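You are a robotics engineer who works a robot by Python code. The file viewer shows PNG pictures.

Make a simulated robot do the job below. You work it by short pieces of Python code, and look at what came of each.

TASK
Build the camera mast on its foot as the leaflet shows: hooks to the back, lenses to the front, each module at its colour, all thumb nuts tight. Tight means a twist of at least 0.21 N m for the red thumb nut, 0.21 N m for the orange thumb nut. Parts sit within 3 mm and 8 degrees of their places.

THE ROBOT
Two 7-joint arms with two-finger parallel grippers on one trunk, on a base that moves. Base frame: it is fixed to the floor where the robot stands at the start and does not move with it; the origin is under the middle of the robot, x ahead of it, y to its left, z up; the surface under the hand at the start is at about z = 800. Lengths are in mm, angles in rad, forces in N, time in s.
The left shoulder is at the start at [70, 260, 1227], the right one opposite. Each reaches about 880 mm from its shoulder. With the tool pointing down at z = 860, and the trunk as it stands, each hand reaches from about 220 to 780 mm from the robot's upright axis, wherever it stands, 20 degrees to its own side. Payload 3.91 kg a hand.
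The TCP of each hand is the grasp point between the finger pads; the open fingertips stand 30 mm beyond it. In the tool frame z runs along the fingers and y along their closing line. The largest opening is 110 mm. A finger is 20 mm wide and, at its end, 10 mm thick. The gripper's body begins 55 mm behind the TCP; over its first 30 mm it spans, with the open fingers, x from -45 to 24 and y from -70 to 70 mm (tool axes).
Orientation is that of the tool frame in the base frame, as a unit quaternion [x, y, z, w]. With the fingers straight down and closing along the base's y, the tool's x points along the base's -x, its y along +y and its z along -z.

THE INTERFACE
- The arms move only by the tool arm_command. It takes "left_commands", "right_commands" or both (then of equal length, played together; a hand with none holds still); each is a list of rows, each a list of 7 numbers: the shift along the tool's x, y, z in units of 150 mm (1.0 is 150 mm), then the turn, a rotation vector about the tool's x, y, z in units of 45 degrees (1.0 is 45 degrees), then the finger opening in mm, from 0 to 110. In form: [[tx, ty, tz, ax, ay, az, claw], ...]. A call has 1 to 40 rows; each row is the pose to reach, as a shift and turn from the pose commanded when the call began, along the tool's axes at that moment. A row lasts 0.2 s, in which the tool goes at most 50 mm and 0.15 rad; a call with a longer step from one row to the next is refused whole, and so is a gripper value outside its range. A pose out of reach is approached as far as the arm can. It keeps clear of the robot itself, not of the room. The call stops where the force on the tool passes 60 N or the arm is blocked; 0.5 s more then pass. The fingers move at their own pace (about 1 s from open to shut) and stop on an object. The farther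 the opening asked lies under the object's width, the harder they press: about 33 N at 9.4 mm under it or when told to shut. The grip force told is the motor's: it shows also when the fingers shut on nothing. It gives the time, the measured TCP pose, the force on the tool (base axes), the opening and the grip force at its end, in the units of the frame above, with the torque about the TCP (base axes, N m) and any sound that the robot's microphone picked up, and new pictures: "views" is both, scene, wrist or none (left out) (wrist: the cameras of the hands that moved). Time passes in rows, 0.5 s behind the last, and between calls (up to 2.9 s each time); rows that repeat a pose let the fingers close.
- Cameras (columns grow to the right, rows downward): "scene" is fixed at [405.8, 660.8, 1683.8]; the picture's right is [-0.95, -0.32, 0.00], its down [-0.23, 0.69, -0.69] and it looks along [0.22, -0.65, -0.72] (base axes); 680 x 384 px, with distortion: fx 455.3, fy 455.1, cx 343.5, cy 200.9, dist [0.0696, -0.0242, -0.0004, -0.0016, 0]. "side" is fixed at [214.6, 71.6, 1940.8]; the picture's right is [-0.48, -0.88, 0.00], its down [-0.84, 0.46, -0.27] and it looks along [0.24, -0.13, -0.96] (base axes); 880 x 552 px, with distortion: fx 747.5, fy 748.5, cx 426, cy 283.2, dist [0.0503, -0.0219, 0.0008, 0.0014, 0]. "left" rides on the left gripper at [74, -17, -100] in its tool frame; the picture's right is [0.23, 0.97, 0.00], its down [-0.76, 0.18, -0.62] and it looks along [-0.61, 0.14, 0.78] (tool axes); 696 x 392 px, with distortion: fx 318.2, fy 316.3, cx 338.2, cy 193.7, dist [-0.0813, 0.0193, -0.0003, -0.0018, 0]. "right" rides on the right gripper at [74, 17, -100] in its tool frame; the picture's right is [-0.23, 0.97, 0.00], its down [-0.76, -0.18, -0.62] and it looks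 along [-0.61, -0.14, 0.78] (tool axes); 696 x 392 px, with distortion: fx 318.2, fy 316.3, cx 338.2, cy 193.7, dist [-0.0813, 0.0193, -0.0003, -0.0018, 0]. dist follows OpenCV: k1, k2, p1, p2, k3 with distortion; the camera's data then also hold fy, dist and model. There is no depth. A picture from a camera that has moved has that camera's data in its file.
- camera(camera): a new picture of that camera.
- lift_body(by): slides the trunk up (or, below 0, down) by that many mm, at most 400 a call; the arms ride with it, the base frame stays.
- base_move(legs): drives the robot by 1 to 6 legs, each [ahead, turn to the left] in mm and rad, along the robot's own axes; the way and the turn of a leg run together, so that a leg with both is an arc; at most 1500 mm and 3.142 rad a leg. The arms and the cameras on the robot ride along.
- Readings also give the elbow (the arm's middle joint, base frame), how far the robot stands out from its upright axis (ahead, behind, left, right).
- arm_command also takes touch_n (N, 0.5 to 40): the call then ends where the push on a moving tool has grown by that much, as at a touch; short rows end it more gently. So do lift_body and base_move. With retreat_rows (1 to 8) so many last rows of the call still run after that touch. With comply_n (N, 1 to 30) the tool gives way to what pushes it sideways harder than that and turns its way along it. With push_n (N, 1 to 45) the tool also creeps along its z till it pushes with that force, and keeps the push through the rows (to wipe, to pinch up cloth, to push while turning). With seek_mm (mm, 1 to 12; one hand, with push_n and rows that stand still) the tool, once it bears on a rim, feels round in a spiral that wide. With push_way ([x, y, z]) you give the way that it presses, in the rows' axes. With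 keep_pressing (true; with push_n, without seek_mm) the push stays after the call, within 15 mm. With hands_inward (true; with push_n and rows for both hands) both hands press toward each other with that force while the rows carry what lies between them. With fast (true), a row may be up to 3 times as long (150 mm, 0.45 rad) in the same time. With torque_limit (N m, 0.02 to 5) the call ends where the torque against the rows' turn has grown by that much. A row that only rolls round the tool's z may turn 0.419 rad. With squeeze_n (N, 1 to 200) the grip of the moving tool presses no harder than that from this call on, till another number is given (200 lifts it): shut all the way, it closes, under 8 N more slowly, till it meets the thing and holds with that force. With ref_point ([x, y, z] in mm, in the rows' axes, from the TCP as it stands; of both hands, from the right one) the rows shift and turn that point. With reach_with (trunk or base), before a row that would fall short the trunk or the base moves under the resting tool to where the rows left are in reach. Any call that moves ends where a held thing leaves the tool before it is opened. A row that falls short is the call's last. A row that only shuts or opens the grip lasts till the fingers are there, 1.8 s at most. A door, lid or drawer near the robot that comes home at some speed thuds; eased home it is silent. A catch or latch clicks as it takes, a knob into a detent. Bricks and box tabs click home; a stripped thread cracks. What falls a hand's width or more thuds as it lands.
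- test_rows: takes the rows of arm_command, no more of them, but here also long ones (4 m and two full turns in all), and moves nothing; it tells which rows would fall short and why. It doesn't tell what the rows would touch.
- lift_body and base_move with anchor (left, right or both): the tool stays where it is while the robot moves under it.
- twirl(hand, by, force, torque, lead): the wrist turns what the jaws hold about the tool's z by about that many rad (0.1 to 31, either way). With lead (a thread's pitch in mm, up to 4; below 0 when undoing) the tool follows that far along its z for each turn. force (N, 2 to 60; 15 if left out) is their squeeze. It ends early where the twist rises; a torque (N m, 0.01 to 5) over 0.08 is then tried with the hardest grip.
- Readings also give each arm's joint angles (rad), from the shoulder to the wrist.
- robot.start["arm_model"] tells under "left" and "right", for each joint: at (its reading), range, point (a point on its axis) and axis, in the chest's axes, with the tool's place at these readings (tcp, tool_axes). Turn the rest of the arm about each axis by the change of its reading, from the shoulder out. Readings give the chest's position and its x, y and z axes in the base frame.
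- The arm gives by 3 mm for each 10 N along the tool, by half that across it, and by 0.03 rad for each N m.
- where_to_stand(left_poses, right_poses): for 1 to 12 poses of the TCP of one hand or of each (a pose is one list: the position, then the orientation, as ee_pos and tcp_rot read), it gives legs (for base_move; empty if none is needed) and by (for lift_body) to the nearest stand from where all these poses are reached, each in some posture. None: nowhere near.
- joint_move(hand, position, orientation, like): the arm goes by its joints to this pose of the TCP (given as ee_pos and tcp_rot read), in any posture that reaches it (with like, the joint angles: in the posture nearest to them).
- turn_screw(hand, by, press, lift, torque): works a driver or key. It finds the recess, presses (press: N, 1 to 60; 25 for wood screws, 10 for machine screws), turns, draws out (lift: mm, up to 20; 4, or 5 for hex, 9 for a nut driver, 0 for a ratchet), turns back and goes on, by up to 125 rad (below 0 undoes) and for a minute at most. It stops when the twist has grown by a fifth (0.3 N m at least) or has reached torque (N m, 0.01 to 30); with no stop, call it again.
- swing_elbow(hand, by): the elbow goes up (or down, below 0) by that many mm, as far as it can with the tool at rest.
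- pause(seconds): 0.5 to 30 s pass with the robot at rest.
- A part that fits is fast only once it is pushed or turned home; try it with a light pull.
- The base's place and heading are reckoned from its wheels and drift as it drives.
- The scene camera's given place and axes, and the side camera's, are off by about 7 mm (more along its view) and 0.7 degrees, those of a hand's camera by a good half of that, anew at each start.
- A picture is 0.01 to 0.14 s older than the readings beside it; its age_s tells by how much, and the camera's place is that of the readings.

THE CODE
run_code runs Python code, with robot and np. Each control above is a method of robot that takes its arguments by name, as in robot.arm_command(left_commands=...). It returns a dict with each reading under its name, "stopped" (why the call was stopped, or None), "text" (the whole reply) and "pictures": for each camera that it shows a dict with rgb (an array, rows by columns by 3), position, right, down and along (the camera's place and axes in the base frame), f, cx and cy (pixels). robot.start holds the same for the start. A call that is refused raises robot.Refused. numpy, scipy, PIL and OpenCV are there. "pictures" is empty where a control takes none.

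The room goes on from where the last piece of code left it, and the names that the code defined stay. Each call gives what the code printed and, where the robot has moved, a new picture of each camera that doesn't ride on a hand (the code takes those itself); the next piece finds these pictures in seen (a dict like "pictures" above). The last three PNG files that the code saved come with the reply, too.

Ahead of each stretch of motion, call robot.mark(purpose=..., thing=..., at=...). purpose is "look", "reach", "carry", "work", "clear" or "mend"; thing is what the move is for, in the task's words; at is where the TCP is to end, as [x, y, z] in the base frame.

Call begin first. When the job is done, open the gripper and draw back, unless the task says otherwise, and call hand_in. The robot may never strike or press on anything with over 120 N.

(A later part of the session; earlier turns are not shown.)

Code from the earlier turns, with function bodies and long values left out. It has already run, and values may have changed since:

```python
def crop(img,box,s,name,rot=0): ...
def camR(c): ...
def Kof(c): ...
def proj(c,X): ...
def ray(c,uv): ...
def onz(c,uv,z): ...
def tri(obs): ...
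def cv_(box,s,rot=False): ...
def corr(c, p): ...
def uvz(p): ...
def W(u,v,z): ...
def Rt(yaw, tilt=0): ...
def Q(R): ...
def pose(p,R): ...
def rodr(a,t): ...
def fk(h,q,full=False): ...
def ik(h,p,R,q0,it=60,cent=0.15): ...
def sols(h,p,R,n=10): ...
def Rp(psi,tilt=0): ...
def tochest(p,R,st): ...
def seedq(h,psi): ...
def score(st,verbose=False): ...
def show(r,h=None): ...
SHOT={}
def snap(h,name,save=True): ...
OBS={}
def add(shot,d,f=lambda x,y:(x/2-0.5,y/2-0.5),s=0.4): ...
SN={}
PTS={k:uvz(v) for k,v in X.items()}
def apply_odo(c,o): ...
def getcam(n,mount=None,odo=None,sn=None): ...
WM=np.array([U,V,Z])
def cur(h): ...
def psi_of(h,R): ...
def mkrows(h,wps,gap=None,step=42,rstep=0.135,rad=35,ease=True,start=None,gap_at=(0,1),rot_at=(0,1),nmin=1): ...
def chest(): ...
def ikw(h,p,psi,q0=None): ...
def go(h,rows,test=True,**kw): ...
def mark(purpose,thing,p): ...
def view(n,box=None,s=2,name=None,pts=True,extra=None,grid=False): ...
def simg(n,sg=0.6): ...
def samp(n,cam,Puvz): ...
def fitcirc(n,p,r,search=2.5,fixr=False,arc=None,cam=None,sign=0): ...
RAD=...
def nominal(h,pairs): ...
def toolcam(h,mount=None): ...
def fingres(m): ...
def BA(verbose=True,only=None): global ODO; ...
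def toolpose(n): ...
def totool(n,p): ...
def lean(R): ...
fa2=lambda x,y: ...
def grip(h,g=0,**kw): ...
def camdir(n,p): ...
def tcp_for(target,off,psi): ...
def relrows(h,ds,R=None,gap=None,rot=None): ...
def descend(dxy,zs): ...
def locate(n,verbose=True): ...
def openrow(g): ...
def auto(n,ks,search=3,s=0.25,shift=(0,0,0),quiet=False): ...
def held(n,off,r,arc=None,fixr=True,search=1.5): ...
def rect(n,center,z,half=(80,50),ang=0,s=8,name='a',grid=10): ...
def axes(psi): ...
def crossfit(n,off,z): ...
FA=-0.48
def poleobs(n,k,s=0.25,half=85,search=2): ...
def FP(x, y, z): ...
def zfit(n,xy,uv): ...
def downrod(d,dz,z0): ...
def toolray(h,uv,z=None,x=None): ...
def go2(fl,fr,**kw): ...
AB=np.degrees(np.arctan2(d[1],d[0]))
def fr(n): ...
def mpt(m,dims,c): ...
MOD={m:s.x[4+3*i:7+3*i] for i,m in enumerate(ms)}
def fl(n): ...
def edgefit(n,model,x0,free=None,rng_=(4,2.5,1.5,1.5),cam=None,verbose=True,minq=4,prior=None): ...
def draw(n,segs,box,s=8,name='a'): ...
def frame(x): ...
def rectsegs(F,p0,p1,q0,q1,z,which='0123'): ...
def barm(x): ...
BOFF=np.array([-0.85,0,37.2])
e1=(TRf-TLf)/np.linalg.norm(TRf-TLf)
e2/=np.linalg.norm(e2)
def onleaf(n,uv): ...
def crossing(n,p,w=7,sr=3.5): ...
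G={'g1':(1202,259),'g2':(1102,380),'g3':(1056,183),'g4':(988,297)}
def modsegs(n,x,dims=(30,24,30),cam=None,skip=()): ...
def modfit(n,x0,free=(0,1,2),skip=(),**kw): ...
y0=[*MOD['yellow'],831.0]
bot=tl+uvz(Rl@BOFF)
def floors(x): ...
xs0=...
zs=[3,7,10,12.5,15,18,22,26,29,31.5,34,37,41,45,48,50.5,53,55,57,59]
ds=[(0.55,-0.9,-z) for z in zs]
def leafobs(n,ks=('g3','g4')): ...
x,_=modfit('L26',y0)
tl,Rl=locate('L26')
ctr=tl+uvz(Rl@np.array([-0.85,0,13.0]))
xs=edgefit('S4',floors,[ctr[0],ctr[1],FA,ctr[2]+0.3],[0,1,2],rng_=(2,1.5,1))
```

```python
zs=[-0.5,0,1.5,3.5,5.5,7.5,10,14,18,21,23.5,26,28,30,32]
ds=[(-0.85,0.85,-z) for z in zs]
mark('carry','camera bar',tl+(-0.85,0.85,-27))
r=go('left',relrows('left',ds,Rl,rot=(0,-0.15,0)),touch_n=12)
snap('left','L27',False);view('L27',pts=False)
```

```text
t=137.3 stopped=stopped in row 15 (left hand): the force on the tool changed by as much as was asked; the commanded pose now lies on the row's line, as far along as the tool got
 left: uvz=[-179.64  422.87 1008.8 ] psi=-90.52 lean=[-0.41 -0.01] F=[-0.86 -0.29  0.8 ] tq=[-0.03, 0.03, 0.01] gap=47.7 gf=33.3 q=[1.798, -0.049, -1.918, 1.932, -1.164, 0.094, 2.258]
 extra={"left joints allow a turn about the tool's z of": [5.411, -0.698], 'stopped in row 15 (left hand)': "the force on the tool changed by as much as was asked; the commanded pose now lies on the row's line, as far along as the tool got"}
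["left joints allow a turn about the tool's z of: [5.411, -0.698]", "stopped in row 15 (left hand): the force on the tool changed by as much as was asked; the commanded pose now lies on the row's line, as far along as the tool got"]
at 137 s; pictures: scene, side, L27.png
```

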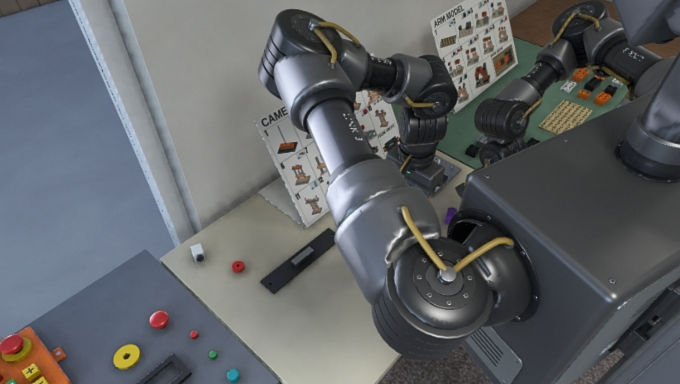

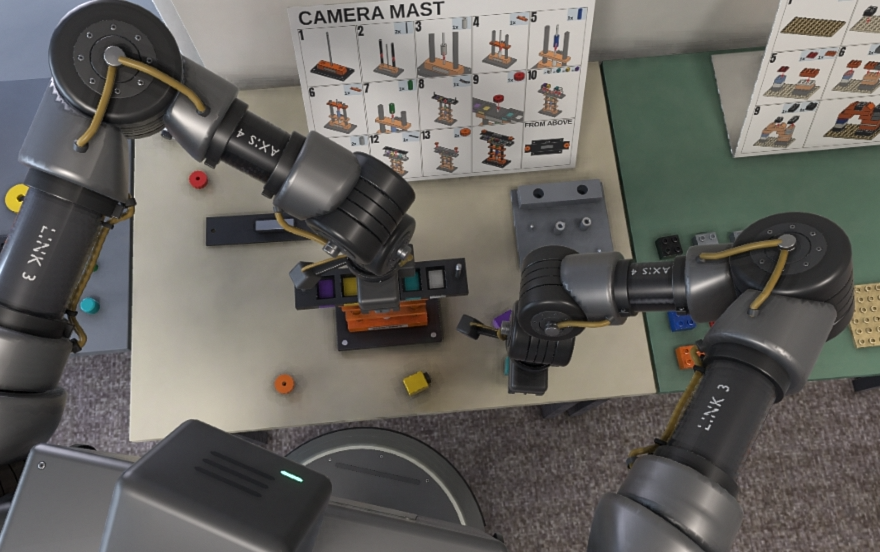

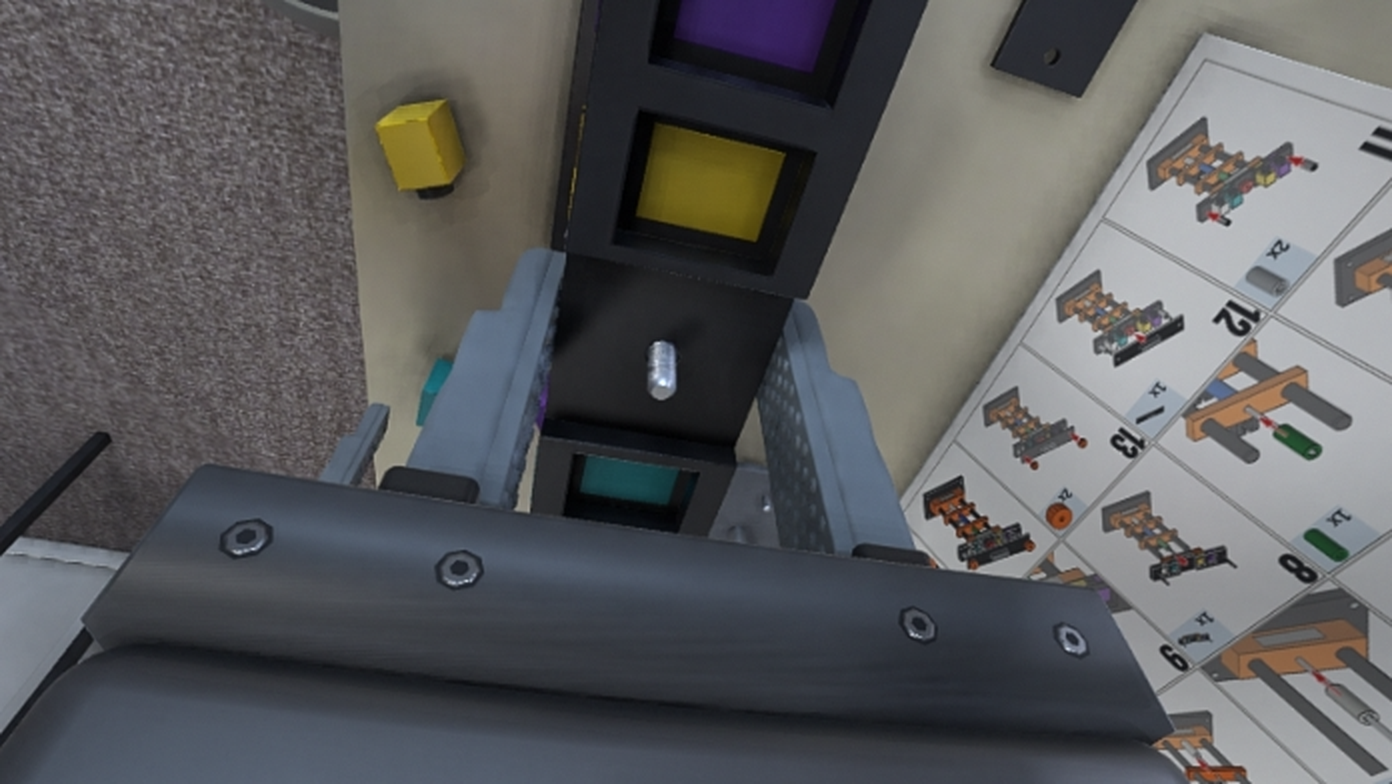

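```python
auto('L27',['covR'],search=2.5,quiet=True);leafobs('L27');OBS[('L27','leafBL')]=(np.array((1207/2-.5,33/2-.5)),0.7)
x,_=modfit('L27',y0);OBS[('L27','yel')]=(proj(getcam('L27'),frame(x)(0,0,-8)@WM)[0],0.35)
tl,Rl=locate('L27');ctr=tl+uvz(Rl@np.array([-0.85,0,13.0]));print(ctr,PTS['rodtop']-ctr)
view('L27',(310,160,355,205),20,'a',pts=False,extra={'a':PTS['rodtop'],'b':ctr})
mark('clear','camera bar',(tl[0],tl[1],1085))
r=grip('left',60)
snap('left','L28',False);view('L28',(250,0,480,280),4,'b',pts=False)
gl=np.r_[PTS['red'][:2],872];psl=262
mark('reach','red thumb nut',gl)
r=go('left',mkrows('left',[(tl[0],tl[1]+1,1085),(-270,530,1075),(gl[0]+15,gl[1]-10,930),(*gl,psl)],gap=(60,46),gap_at=(.4,.8),rot_at=(.3,.9),start=(tl,Rl),step=38,rad=32))
snap('left','L29',False);view('L29')
```

```text
L27 fit [-145.37  316.34   19.38  831.  ] n 81 / 81 med 0.16
L27 res [[0.3, -0.1], [0.1, -0.1], [-0.4, 0.2], [-1.4, 0.3], [-0.1, 0.1]] tool [-179.63  424.63 1009.38] [-0.42 -0.01] 269.43
[-178.88  424.62  996.37] [-0.79 -0.6  13.41]
t=137.9 stopped=None
 left: uvz=[-179.38  422.78 1008.7 ] psi=-90.52 lean=[-0.41 -0.01] F=[ 0.35 -0.28  0.5 ] tq=[0.0, -0.01, 0.0] gap=59.7 gf=0.1 q=[1.798, -0.049, -1.918, 1.934, -1.164, 0.094, 2.258]
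 extra={'left_mean force': [0.13, 0.57, 0.59], 'right_mean force': [-0.1, -0.01, 0.0], "left joints allow a turn about the tool's z of": [5.411, -0.698]}
["left joints allow a turn about the tool's z of: [5.411, -0.698]"]
t=141.8 stopped=None
 left: uvz=[-466.91  681.9   867.3 ] psi=-97.97 lean=[ 0.09 -0.07] F=[-0.36  0.06  0.2 ] tq=[0.0, 0.03, -0.01] gap=45.6 gf=0.1 q=[1.559, 0.606, -2.197, 1.398, -0.942, 0.094, 0.993]
 extra={"left joints allow a turn about the tool's z of": [4.014, -2.269]}
["left joints allow a turn about the tool's z of: [4.014, -2.269]"]
at 142 s; pictures: scene, side, a.png, b.png, L29.png
```

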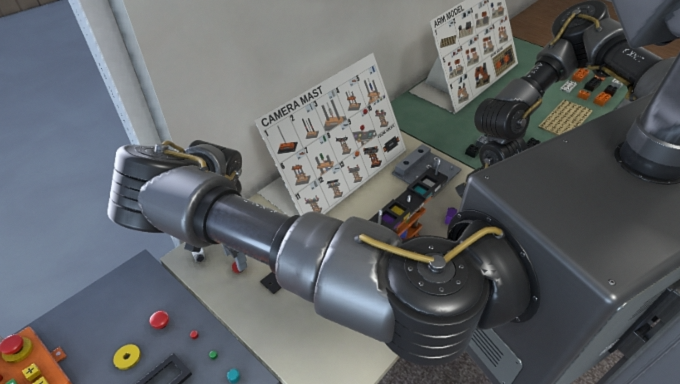

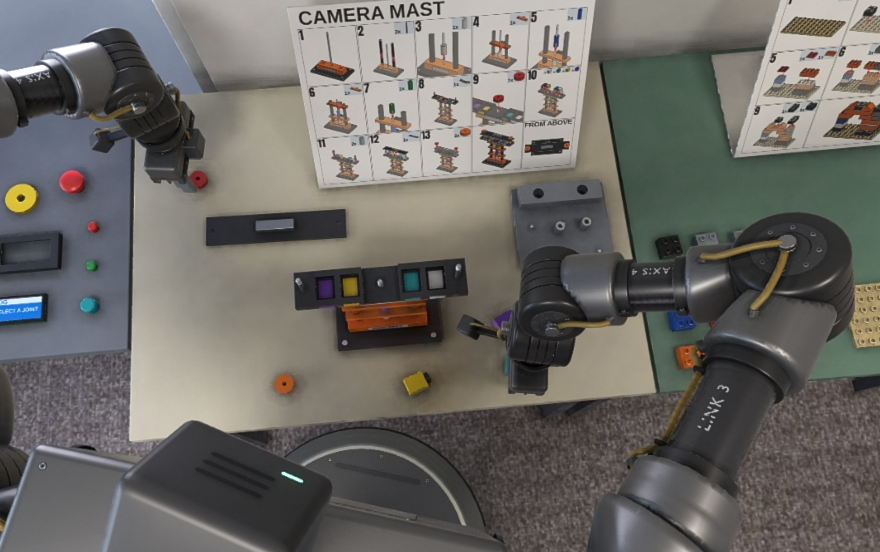

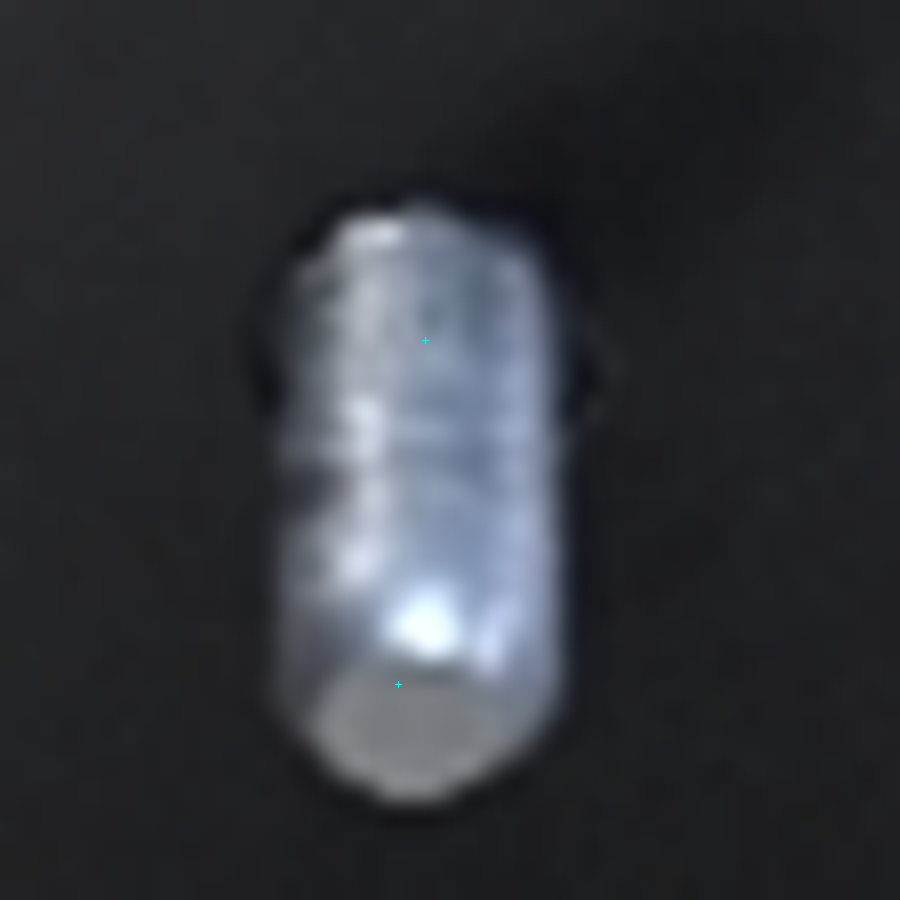

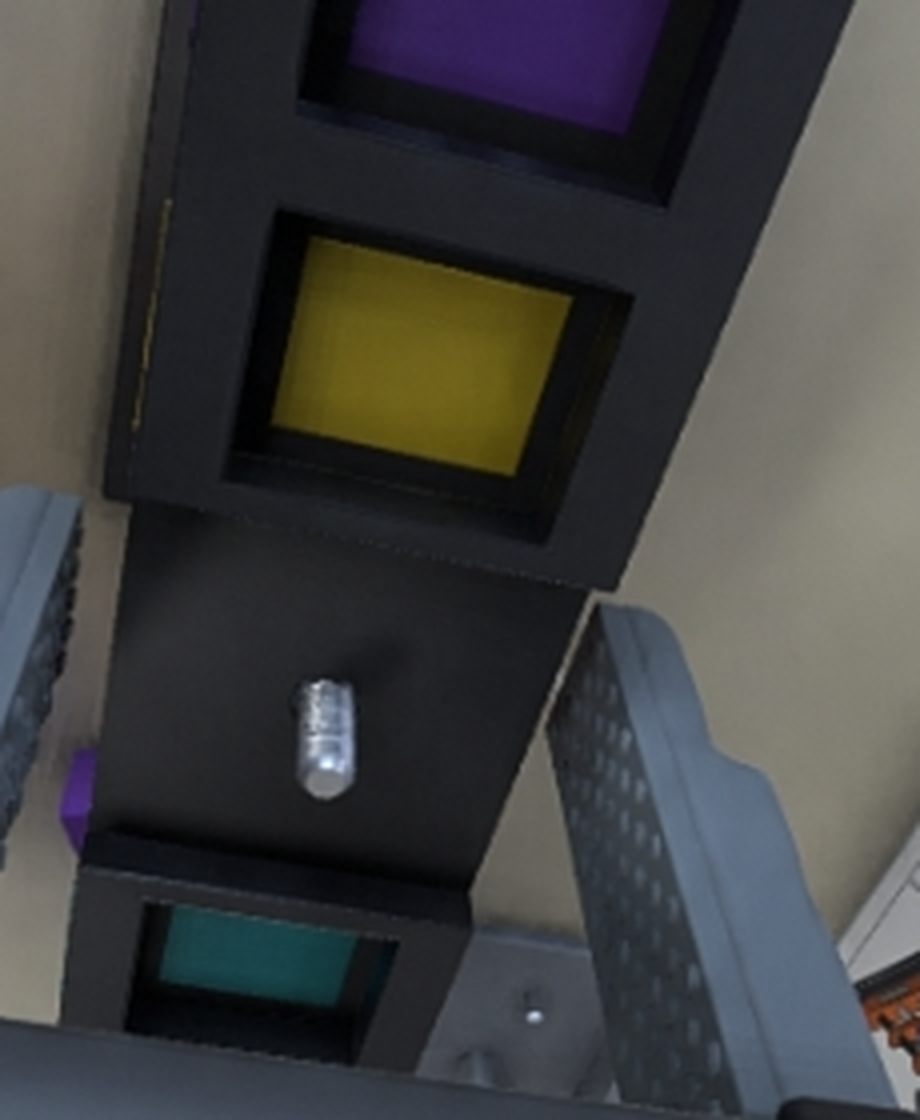

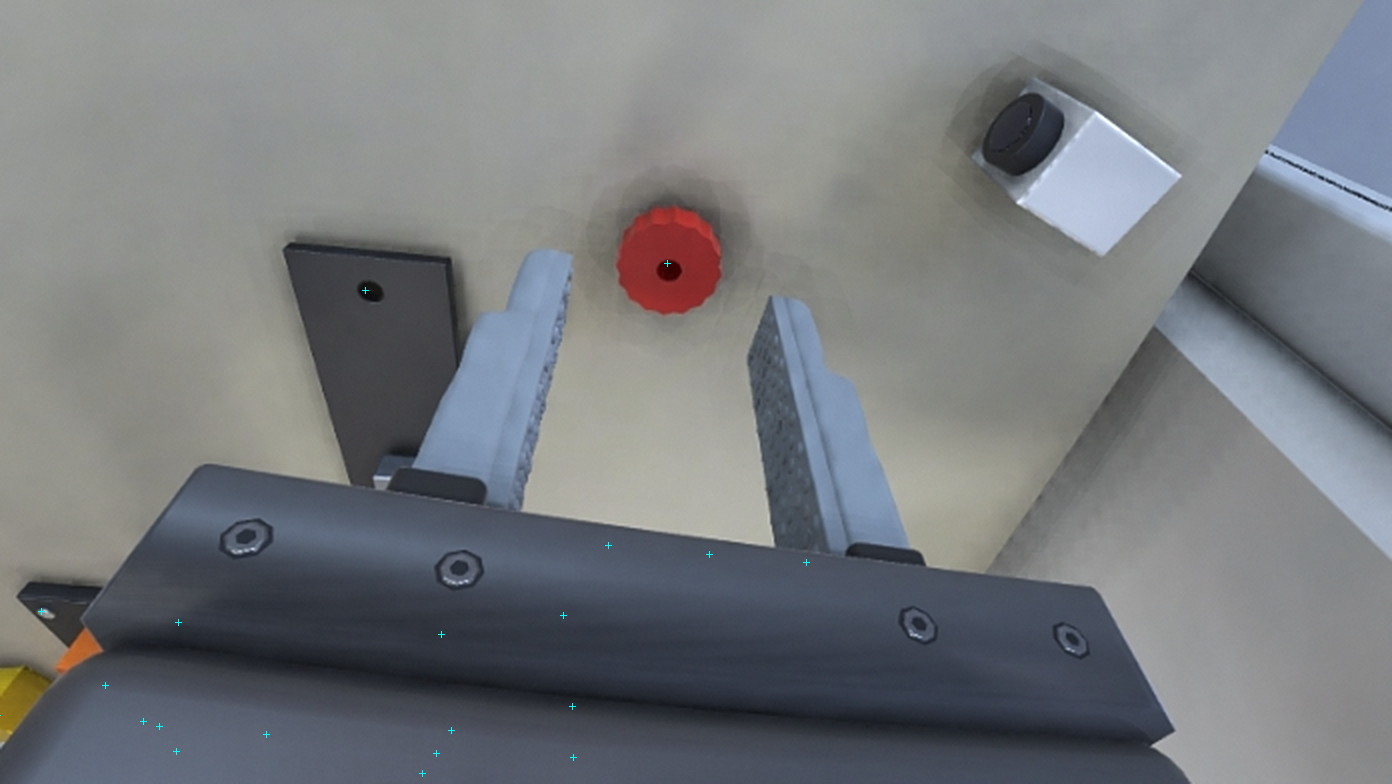

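```python
OBS[('L27','rodtop')]=(np.array(cv_((310,160,355,205),20)(412,733)),0.25);OBS.pop(('L27','leafBL'))
RAD['red']=3.3;RAD['covL']=3.6
auto('L29',['red','covL','scrBL'],search=3)
OBS[('L29','scrBL')]=(np.array((45/2-.5,612.5/2-.5)),0.5)
sd=BA(only=['L27','L29','L25','L20']);tl,Rl=toolpose('L29');print(tl,lean(Rl),PTS['red'],sd['red'],totool('L29',PTS['red']),PTS['rodtop'])
a=camdir('L29',PTS['red'])+180;print(fitcirc('L29',PTS['red'],14.3,1.5,arc=(a-110,a+110))[:3])
for z in(799.5,800.5,801.5):print(z,fitcirc('L29',np.r_[PTS['red'][:2],z],14.5,1.5,fixr=True,arc=(a+130,a+230))[0]-PTS['red'])
cam=getcam('L29');wc=[uvz(onz(cam,(x/2-.5,y/2-.5),831)) for x,y in[(1097,111),(1182,175),(1101,256),(1018,203)]];print(wc)
w0=np.mean(wc,0);dd=(wc[0]+wc[3]-wc[1]-wc[2]);yaw=np.degrees(np.arctan2(dd[1],dd[0]));x,segs=modfit('L29',[w0[0],w0[1],yaw,831]);MOD['white']=x[:3]
draw('L29',segs,(470,20,610,140),8)
```

```text
L29 red d [2.11 0.62] r 3.27 q 6.8 [669.19 270.61] 
L29 covL d [0.36 1.32] r 3.68 q 6.6 [370.61 291.63] 
scrBL outside
left [ 2.15 -4.42 -5.23] [-0.62  0.25  0.23] sd [0.27 0.54 0.74] [0.07 0.06 0.06]
right [-1.16  1.45 -2.3 ] [-0.2   0.02 -0.02] sd [0.19 0.46 0.8 ] [0.07 0.06 0.06]
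L27 rms 0.17 (array([ 0.23, -0.56, -0.74]), array([-0.11,  0.04,  0.15])) []
L29 rms 25.78 (array([-0.17, -1.2 , -0.89]), array([ 0.1 ,  0.16, -1.37])) [('scrBL', [63.1, 0.7])]
L25 rms 0.26 (array([-0.01,  0.08,  0.72]), array([-0.08, -0.01,  0.04])) []
L20 rms 0.23 (array([-0.1 , -0.19,  0.11]), array([-0.02,  0.02, -0.07])) []
[-466.48  682.26  868.1 ] [ 0.19 -0.72] [-465.02  682.89  815.21] [0.49 0.49 0.93] [-1.12  1.44 52.88] [-179.69  424.19 1010.23]
(array([-465.09,  682.83,  815.21]), np.float64(14.015698035238929), np.float64(6.175586857954164))
799.5 [  2.95   0.17 -15.71]
800.5 [  2.52   0.18 -14.71]
801.5 [  2.11   0.14 -13.71]
[array([-523.94,  768.97,  831.  ]), array([-513.68,  796.41,  831.  ]), array([-491.43,  787.77,  831.  ]), array([-501.55,  760.59,  831.  ])]
L29 fit [-507.54  778.45 -110.43  831.  ] n 87 / 87 med 0.10
at 142 s; pictures: a.png
```

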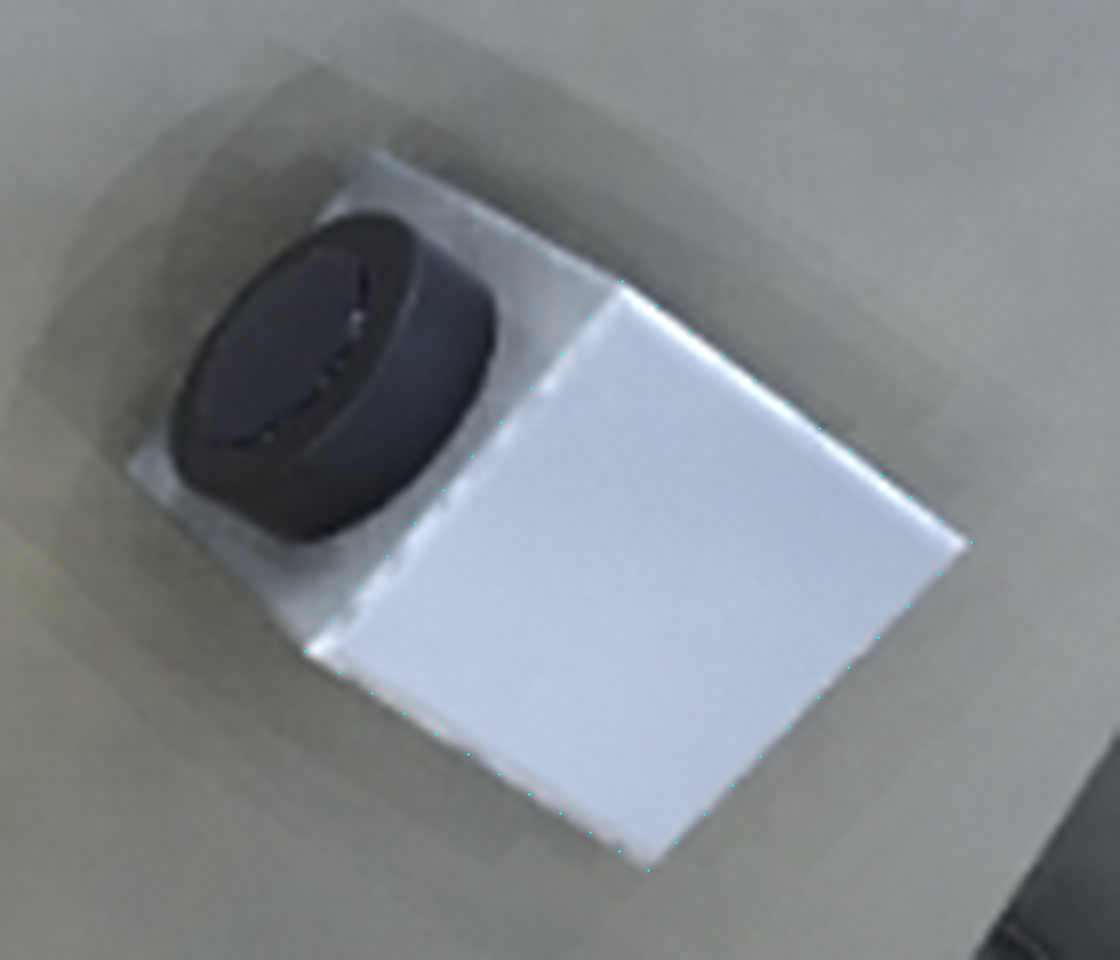

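```python
o=OBS.pop(('L29','scrBL'));SN['L29']=np.zeros(6);print((proj(getcam('L29'),PTS['scrFL']@WM)+.5)*2);OBS[('L29','scrFL')]=o
sd=BA(only=['L27','L29','L25','L20']);tl,Rl=toolpose('L29');print(tl,lean(Rl),PTS['red'],sd['red'],totool('L29',PTS['red']),PTS['rodtop'])
x,segs=modfit('L29',[*MOD['white'],831]);MOD['white']=x[:3]
def ring(c,r,n=24): return {f'{c}{i}':np.array(c)+r*np.array([np.cos(i*2*np.pi/n),np.sin(i*2*np.pi/n),0]) for i in range(n)}
p=PTS['red']
view('L18',(20,135,120,220),12,'a',pts=False,extra={**ring(p,14.2),**ring(p-(0,0,10),14.2),**ring(p-(0,0,14.2),14.2)})
view('L29',(295,90,375,170),12,'b',pts=False,extra={**ring(p,14.2),**ring(p-(0,0,10),14.2)})
```

```text
[[ 41.89 611.59]]
left [ 2.22 -4.62 -5.35] [-0.65  0.23  0.25] sd [0.26 0.54 0.73] [0.07 0.06 0.06]
right [-1.12  1.51 -2.33] [-0.19  0.01 -0.  ] sd [0.19 0.46 0.8 ] [0.07 0.06 0.06]
L27 rms 0.15 (array([ 0.24, -0.28, -0.78]), array([-0.07,  0.04,  0.12])) []
L29 rms 0.06 (array([-0.11, -0.72, -0.52]), array([ 0.04, -0.06, -0.06])) []
L25 rms 0.25 (array([-0.01,  0.13,  0.66]), array([-0.08, -0.  ,  0.03])) []
L20 rms 0.19 (array([-0.1, -0.2, -0. ]), array([-0.02,  0.04, -0.11])) []
[-465.77  681.87  868.17] [ 0.17 -0.06] [-464.69  683.06  815.59] [0.46 0.47 0.91] [-0.74  1.36 52.58] [-179.66  424.23 1010.32]
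L29 fit [-504.67  780.18 -111.64  831.  ] n 88 / 88 med 0.25
at 142 s; pictures: a.png, b.png
```

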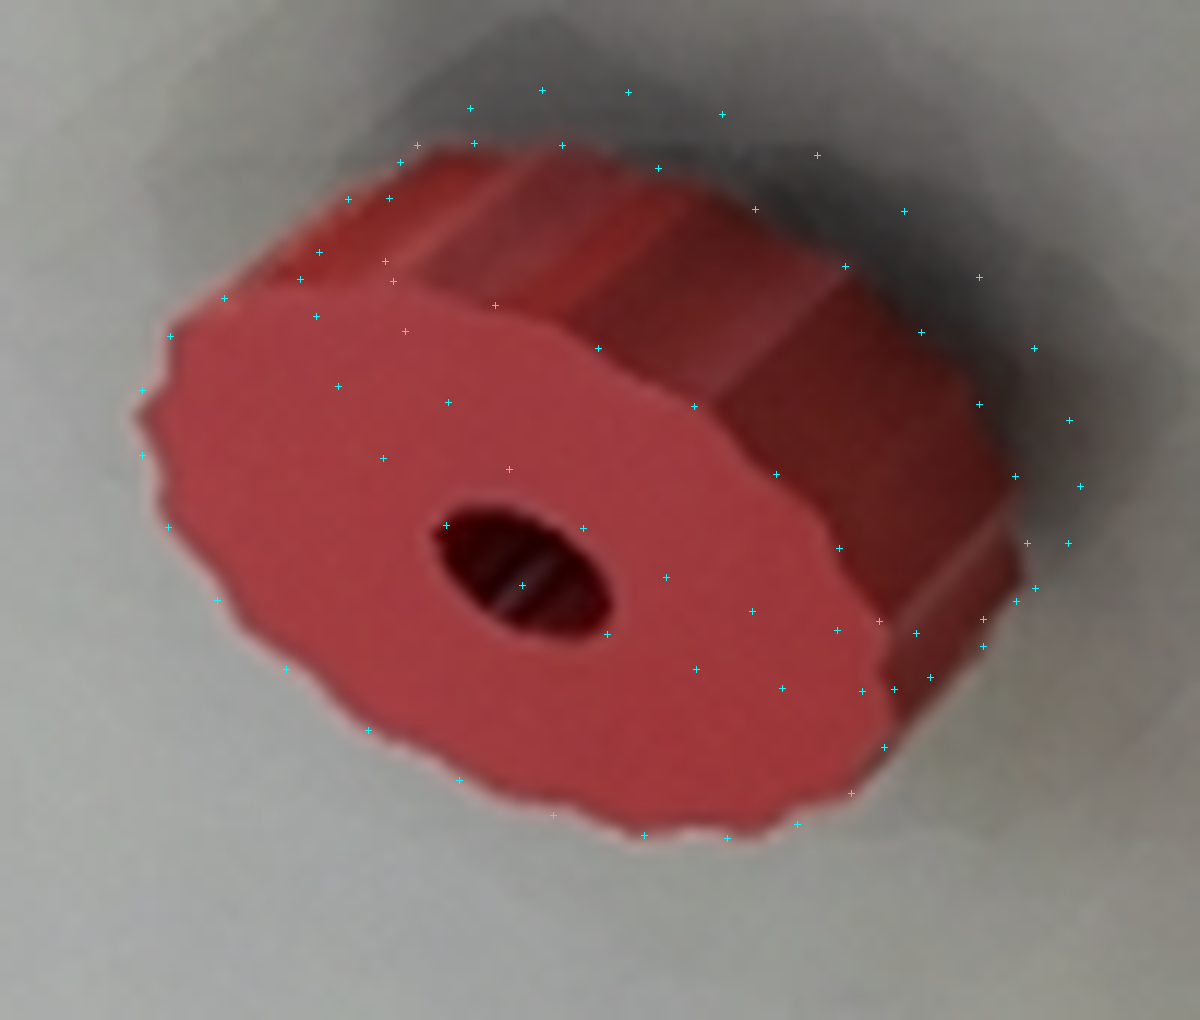

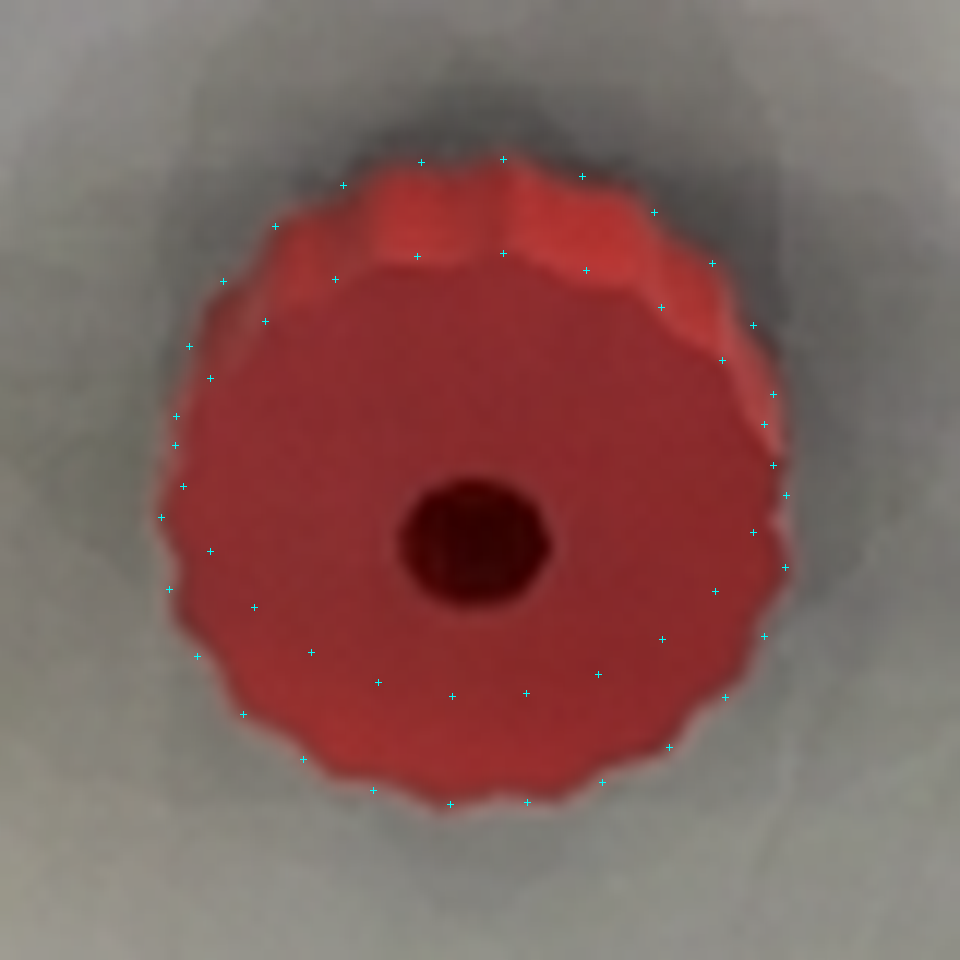

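```python
gl=PTS['red']+(0,0,22);psl=262
mark('reach','red thumb nut',gl)
r=go('left',mkrows('left',[(*gl,psl)],start=(tl,Rl),step=14))
snap('left','L30',False);auto('L30',['red','covL'],search=2.5,quiet=True);tl,Rl=locate('L30');nz=totool('L30',PTS['red']);print(nz)
if abs(nz[0])<3 and abs(nz[1])<3:
    r=go('left',[[nz[0]/150,nz[1]/150,0,0,0,0,38.],[nz[0]/150,nz[1]/150,0,0,0,0,0.]],test=False)
    snap('left','L31',False);auto('L31',['covL','red'],search=2.5,quiet=True);tl,Rl=locate('L31')
    c=held('L31',(0,0,nz[2]),3.3,fixr=False);c=held('L31',(0,0,nz[2]),14,fixr=False)
    view('L31',(240,80,440,240),6,'a',pts=False)
```

```text
t=143.0 stopped=None
 left: uvz=[-466.28  680.32  838.9 ] psi=-97.97 lean=[ 0.25 -0.04] F=[-0.31 -0.04 -0.6 ] tq=[-0.03, -0.01, 0.02] gap=45.6 gf=0.0 q=[1.496, 0.583, -2.197, 1.337, -0.902, 0.084, 0.972]
 extra={"left joints allow a turn about the tool's z of": [4.014, -2.269]}
["left joints allow a turn about the tool's z of: [4.014, -2.269]"]
L30 res [[-0.0, -0.1], [0.1, 0.1]] tool [-464.99  680.79  839.56] [ 0.27 -0.12] 262.16
[ 0.13  2.32 23.96]
t=144.0 stopped=None
 left: uvz=[-465.67  682.81  838.2 ] psi=-97.97 lean=[ 0.09 -0.07] F=[-0.02 -0.67  0.4 ] tq=[0.0, -0.01, -0.02] gap=26.5 gf=33.0 q=[1.494, 0.579, -2.196, 1.323, -0.904, 0.091, 0.965]
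 extra={"left joints allow a turn about the tool's z of": [4.014, -2.269]}
["left joints allow a turn about the tool's z of: [4.014, -2.269]"]
L31 res [[0.1, 0.2], [-0.1, -0.1]] tool [-464.19  683.17  838.42] [ 0.28 -0.15] 262.18
held (0, 0, np.float64(23.963939453628353)) -> [-0.19  0.06 23.96] r 3.29 q 6.0 [-463.88  683.15  814.46]
held (0, 0, np.float64(23.963939453628353)) -> [-0.28  0.17 23.97] r 13.97 q 5.5 [-463.77  683.25  814.46]
at 144 s; pictures: scene, side, a.png
```

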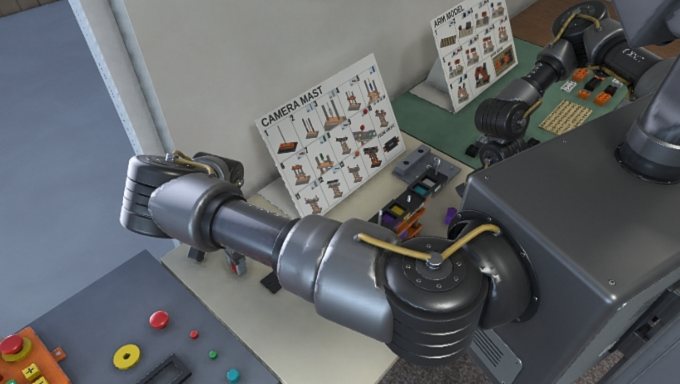

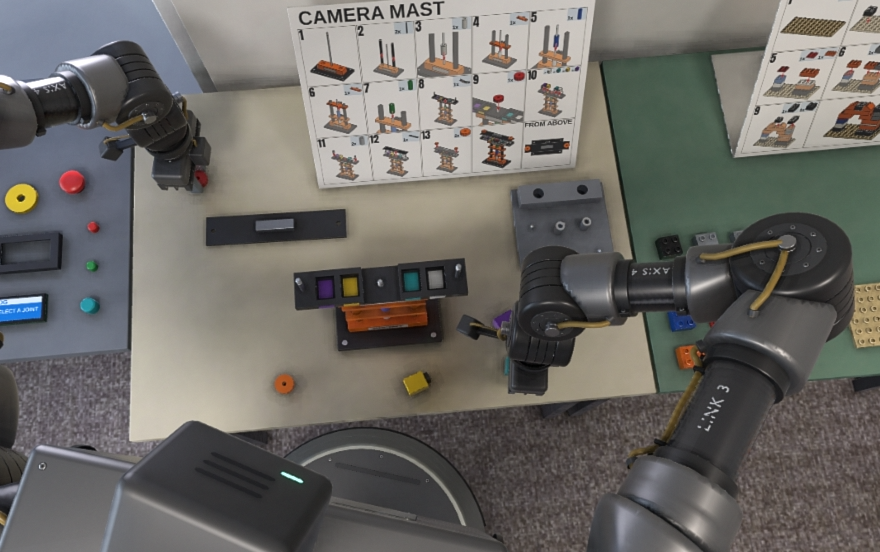

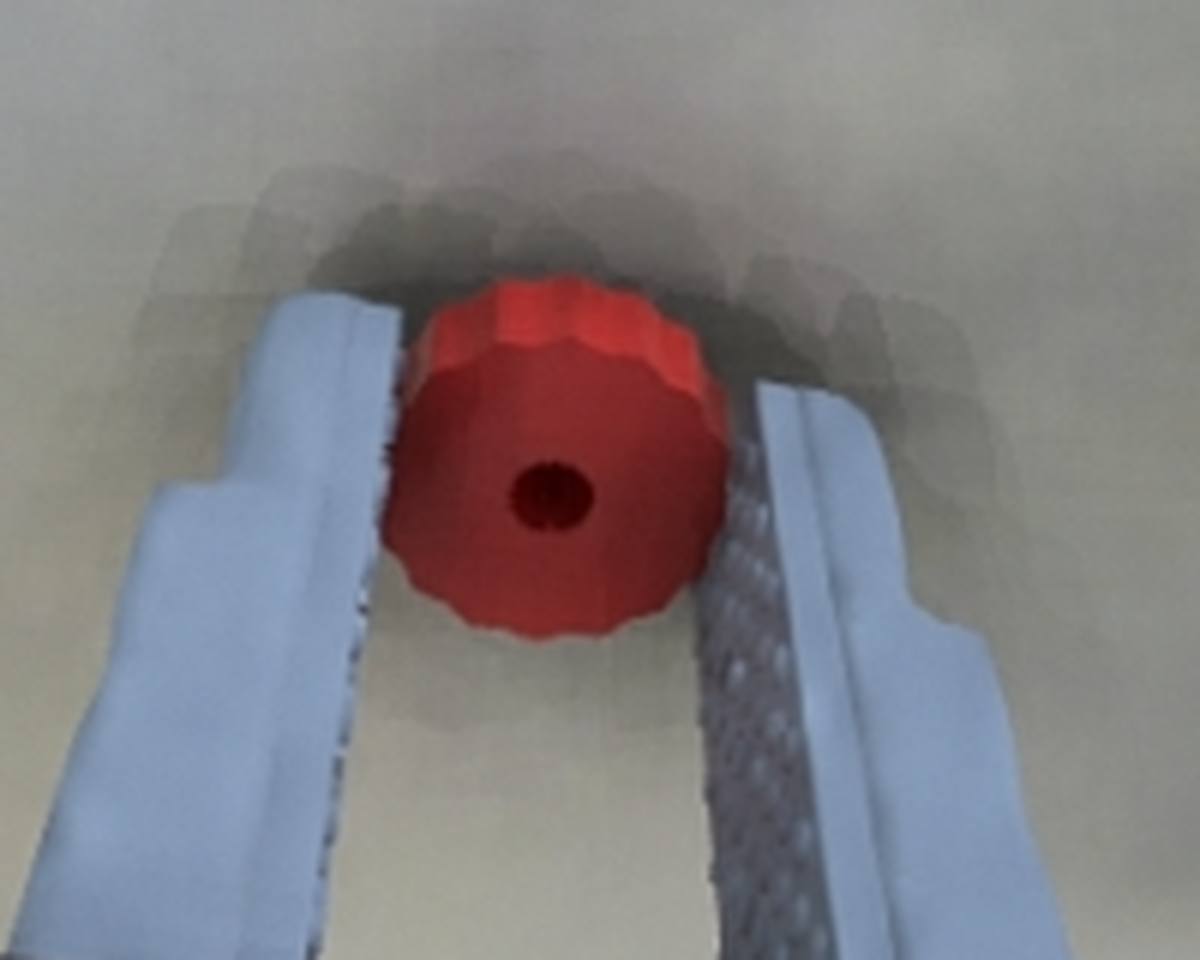

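```python
OBS.pop(('L31','red'),None)
NOFF=np.array([0.1,0.1,37.8]);psl=290
tg=tcp_for(PTS['rodtop']+(0,0,24),NOFF,psl);print(tg)
mark('carry','red thumb nut',tg)
r=go('left',mkrows('left',[(tl[0],tl[1],885),(-270,545,1080),(tg[0]-10,tg[1]+18,1078),(*tg,psl)],rot_at=(.2,.9),start=(tl,Rl),step=38,rad=40))
snap('left','L32',False);view('L32');view('L32',(280,70,390,200),9,'a',pts=False)
```

```text
[-179.53  424.17 1072.12]
t=147.6 stopped=None
 left: uvz=[-179.7   422.52 1071.  ] psi=-70.21 lean=[-0.26 -0.02] F=[ 0.4   0.08 -1.  ] tq=[-0.02, -0.01, 0.03] gap=26.5 gf=32.6 q=[1.925, -0.023, -1.829, 1.974, -1.194, 0.227, 2.644]
 extra={"left joints allow a turn about the tool's z of": [5.76, -0.349]}
["left joints allow a turn about the tool's z of: [5.76, -0.349]"]
at 148 s; pictures: scene, side, L32.png, a.png
```

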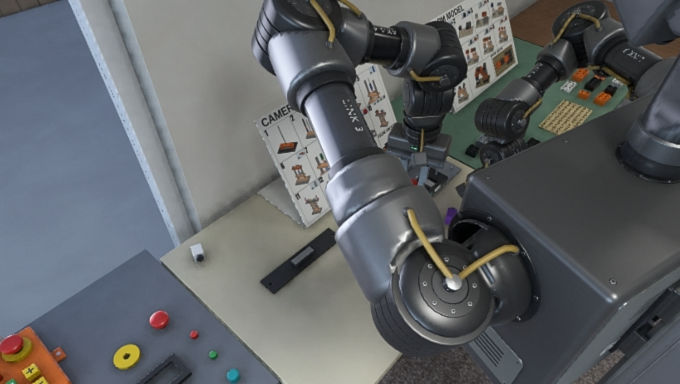

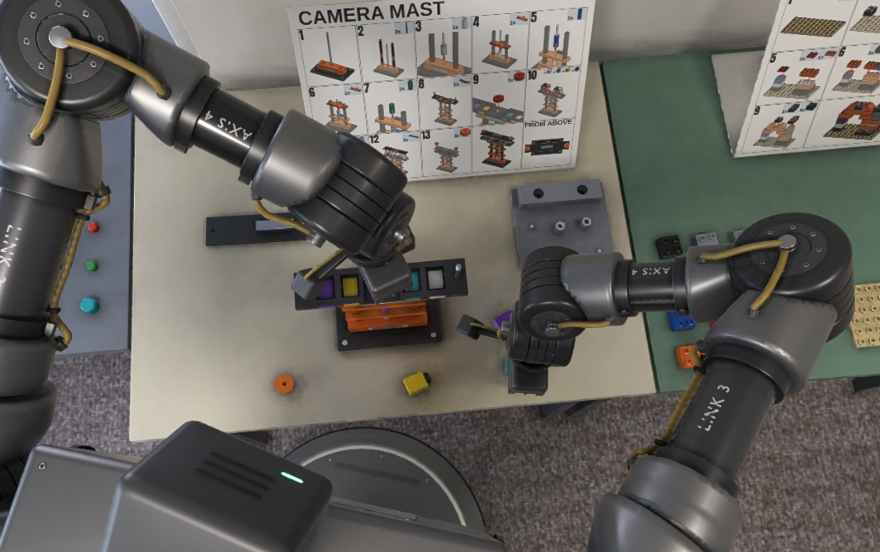

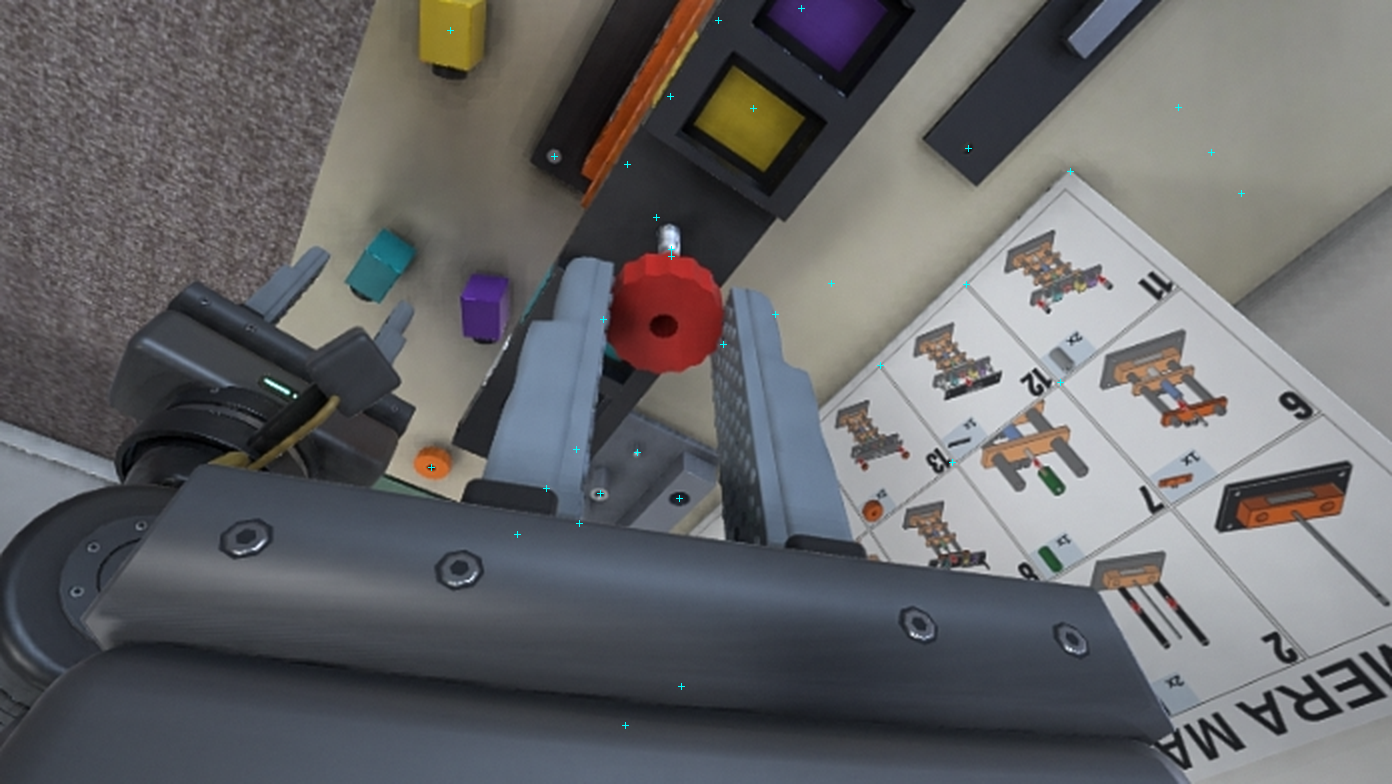

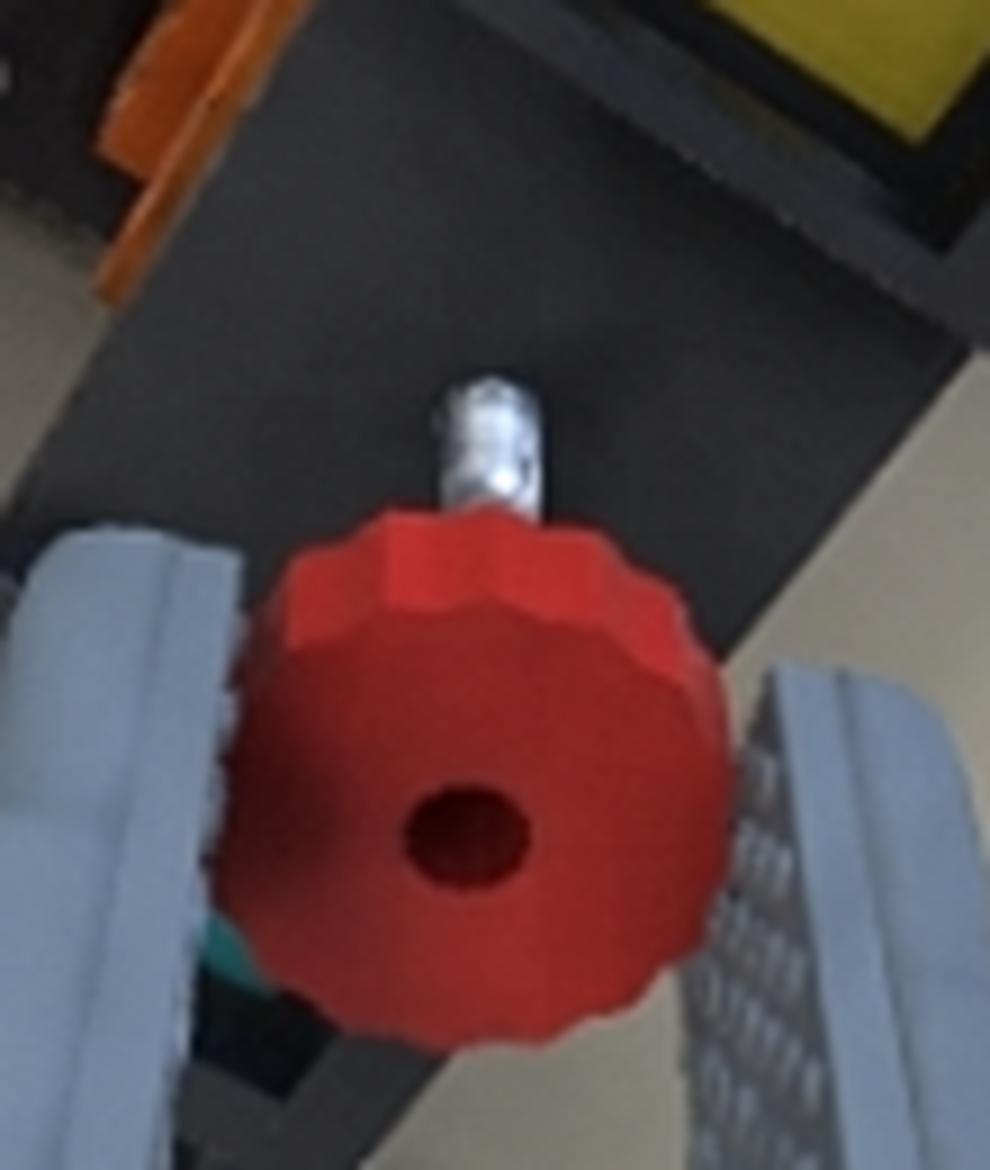

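```python
auto('L32',['scrFR','covR','rack1','grey1','or2'],search=2.5,quiet=True);leafobs('L32');OBS[('L32','leafBL')]=(np.array((1070/2-.5,170/2-.5)),0.7)
tl,Rl=locate('L32')
def barm2(x,ps=(-40,),long_=((-26,-80),),extra=()):
    F=frame(x);s=[]
    for p in ps: s+=rectsegs(F,p-12.7,p+12.7,-15.6,15.6,0)
    for a,b in long_: s+=[(F(a,23.8,0),F(b,23.8,0))]
    return s+[ (F(*a),F(*b)) for a,b in extra]
mdl=lambda x:barm2(x,extra=[((-72+12.7,-15.6,0),(-72+12.7,15.6,0)),((-60,15.6,0),(-80,15.6,0))])
xb=edgefit('L32',mdl,[*PTS['rodtop'][:2],FA,1003.5],minq=2)
xb2=edgefit('L32',mdl,[*PTS['rodtop'][:2],FA,1003.5],[0,1,2],minq=2)
f=cv_((280,70,390,200),9)
print('rod silhouette',uvz(onz(getcam('L32'),f(491.5,470),1003))-PTS['rodtop'],(proj(getcam('L32'),(PTS['rodtop']-(0,0,7))@WM)+.5-(280,70))*9)
a=camdir('L32',PTS['rodtop']);print(fitcirc('L32',np.r_[PTS['rodtop'][:2],996.5],3.0,1.5,fixr=True,arc=(a-70,a+70))[0]-PTS['rodtop'])
c=held('L32',(0,0,23.3),14,fixr=False);c=held('L32',(0,0,23.3),3.3,fixr=False)
print('to go',PTS['rodtop']-(tl+uvz(Rl@NOFF)))
```

```text
L32 covR d [-0.11  1.37] r 1.59 q 5.1 [969.89 149.98] REJECTED
L32 res [[-0.1, 0.0], [-0.1, 0.1], [0.2, -0.0], [0.0, -0.1], [0.1, -0.0], [0.1, 0.0], [-0.2, 0.4]] tool [-179.25  422.47 1070.97] [-0.28  0.1 ] 289.77
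L32 fit [-179.86  423.81   -0.37 1003.77] n 168 / 169 med 0.12
L32 fit [-179.89  423.86   -0.41 1003.5 ] n 169 / 169 med 0.12
rod silhouette [ 0.21 -0.26 -7.32] [[496.67 471.76]]
[  0.03  -0.27 -13.82]
held (0, 0, 23.3) -> [ 0.06 -0.01 23.3 ] r 13.86 q 5.4 [-179.42  422.48 1047.67]
held (0, 0, 23.3) -> [ 0.05  0.01 23.3 ] r 3.30 q 6.4 [-179.42  422.51 1047.67]
to go [ -0.1    1.64 -22.85]
at 148 s; pictures: none, as the robot has not moved
```

```python
zs=[3,8,13,17,20,22,23.5,25,26.5,28,29.5,31]
mark('carry','red thumb nut',tl+(0,1.4,-25))
r=go('left',relrows('left',[(-0.2,1.4,-z) for z in zs],Rl,rot=(-0.1,-0.28,0)),touch_n=3)
snap('left','L33',False);auto('L33',['scrFR','rack1','grey1','or2'],search=2.5,quiet=True);leafobs('L33');tl,Rl=locate('L33')
xb=edgefit('L33',mdl,xb,minq=2);print(PTS['rodtop']-(tl+uvz(Rl@NOFF)))
view('L33',(280,70,390,200),9,'a',pts=False)
```

```text
t=149.8 stopped=stopped in row 8 (left hand): the force on the tool changed by as much as was asked; the commanded pose now lies on the row's line, as far along as the tool got
 left: uvz=[-179.91  424.62 1047.4 ] psi=-70.21 lean=[-0.45 -0.18] F=[ 0.25 -0.54 -0.2 ] tq=[-0.01, 0.01, -0.01] gap=26.5 gf=32.9 q=[1.878, -0.028, -1.861, 1.958, -1.185, 0.178, 2.627]
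 extra={"left joints allow a turn about the tool's z of": [5.76, -0.349], 'stopped in row 8 (left hand)': "the force on the tool changed by as much as was asked; the commanded pose now lies on the row's line, as far along as the tool got"}
["left joints allow a turn about the tool's z of: [5.76, -0.349]", "stopped in row 8 (left hand): the force on the tool changed by as much as was asked; the commanded pose now lies on the row's line, as far along as the tool got"]
L33 res [[-0.1, 0.0], [-0.1, 0.1], [0.2, -0.0], [0.0, -0.0], [0.1, 0.1], [-0.1, 0.0]] tool [-179.4   424.94 1048.7 ] [-0.37 -0.  ] 289.76
L33 fit [-179.23  423.71   -0.45 1003.89] n 192 / 192 med 0.14
[ 0.11 -0.76 -0.58]
at 150 s; pictures: scene, side, a.png
```

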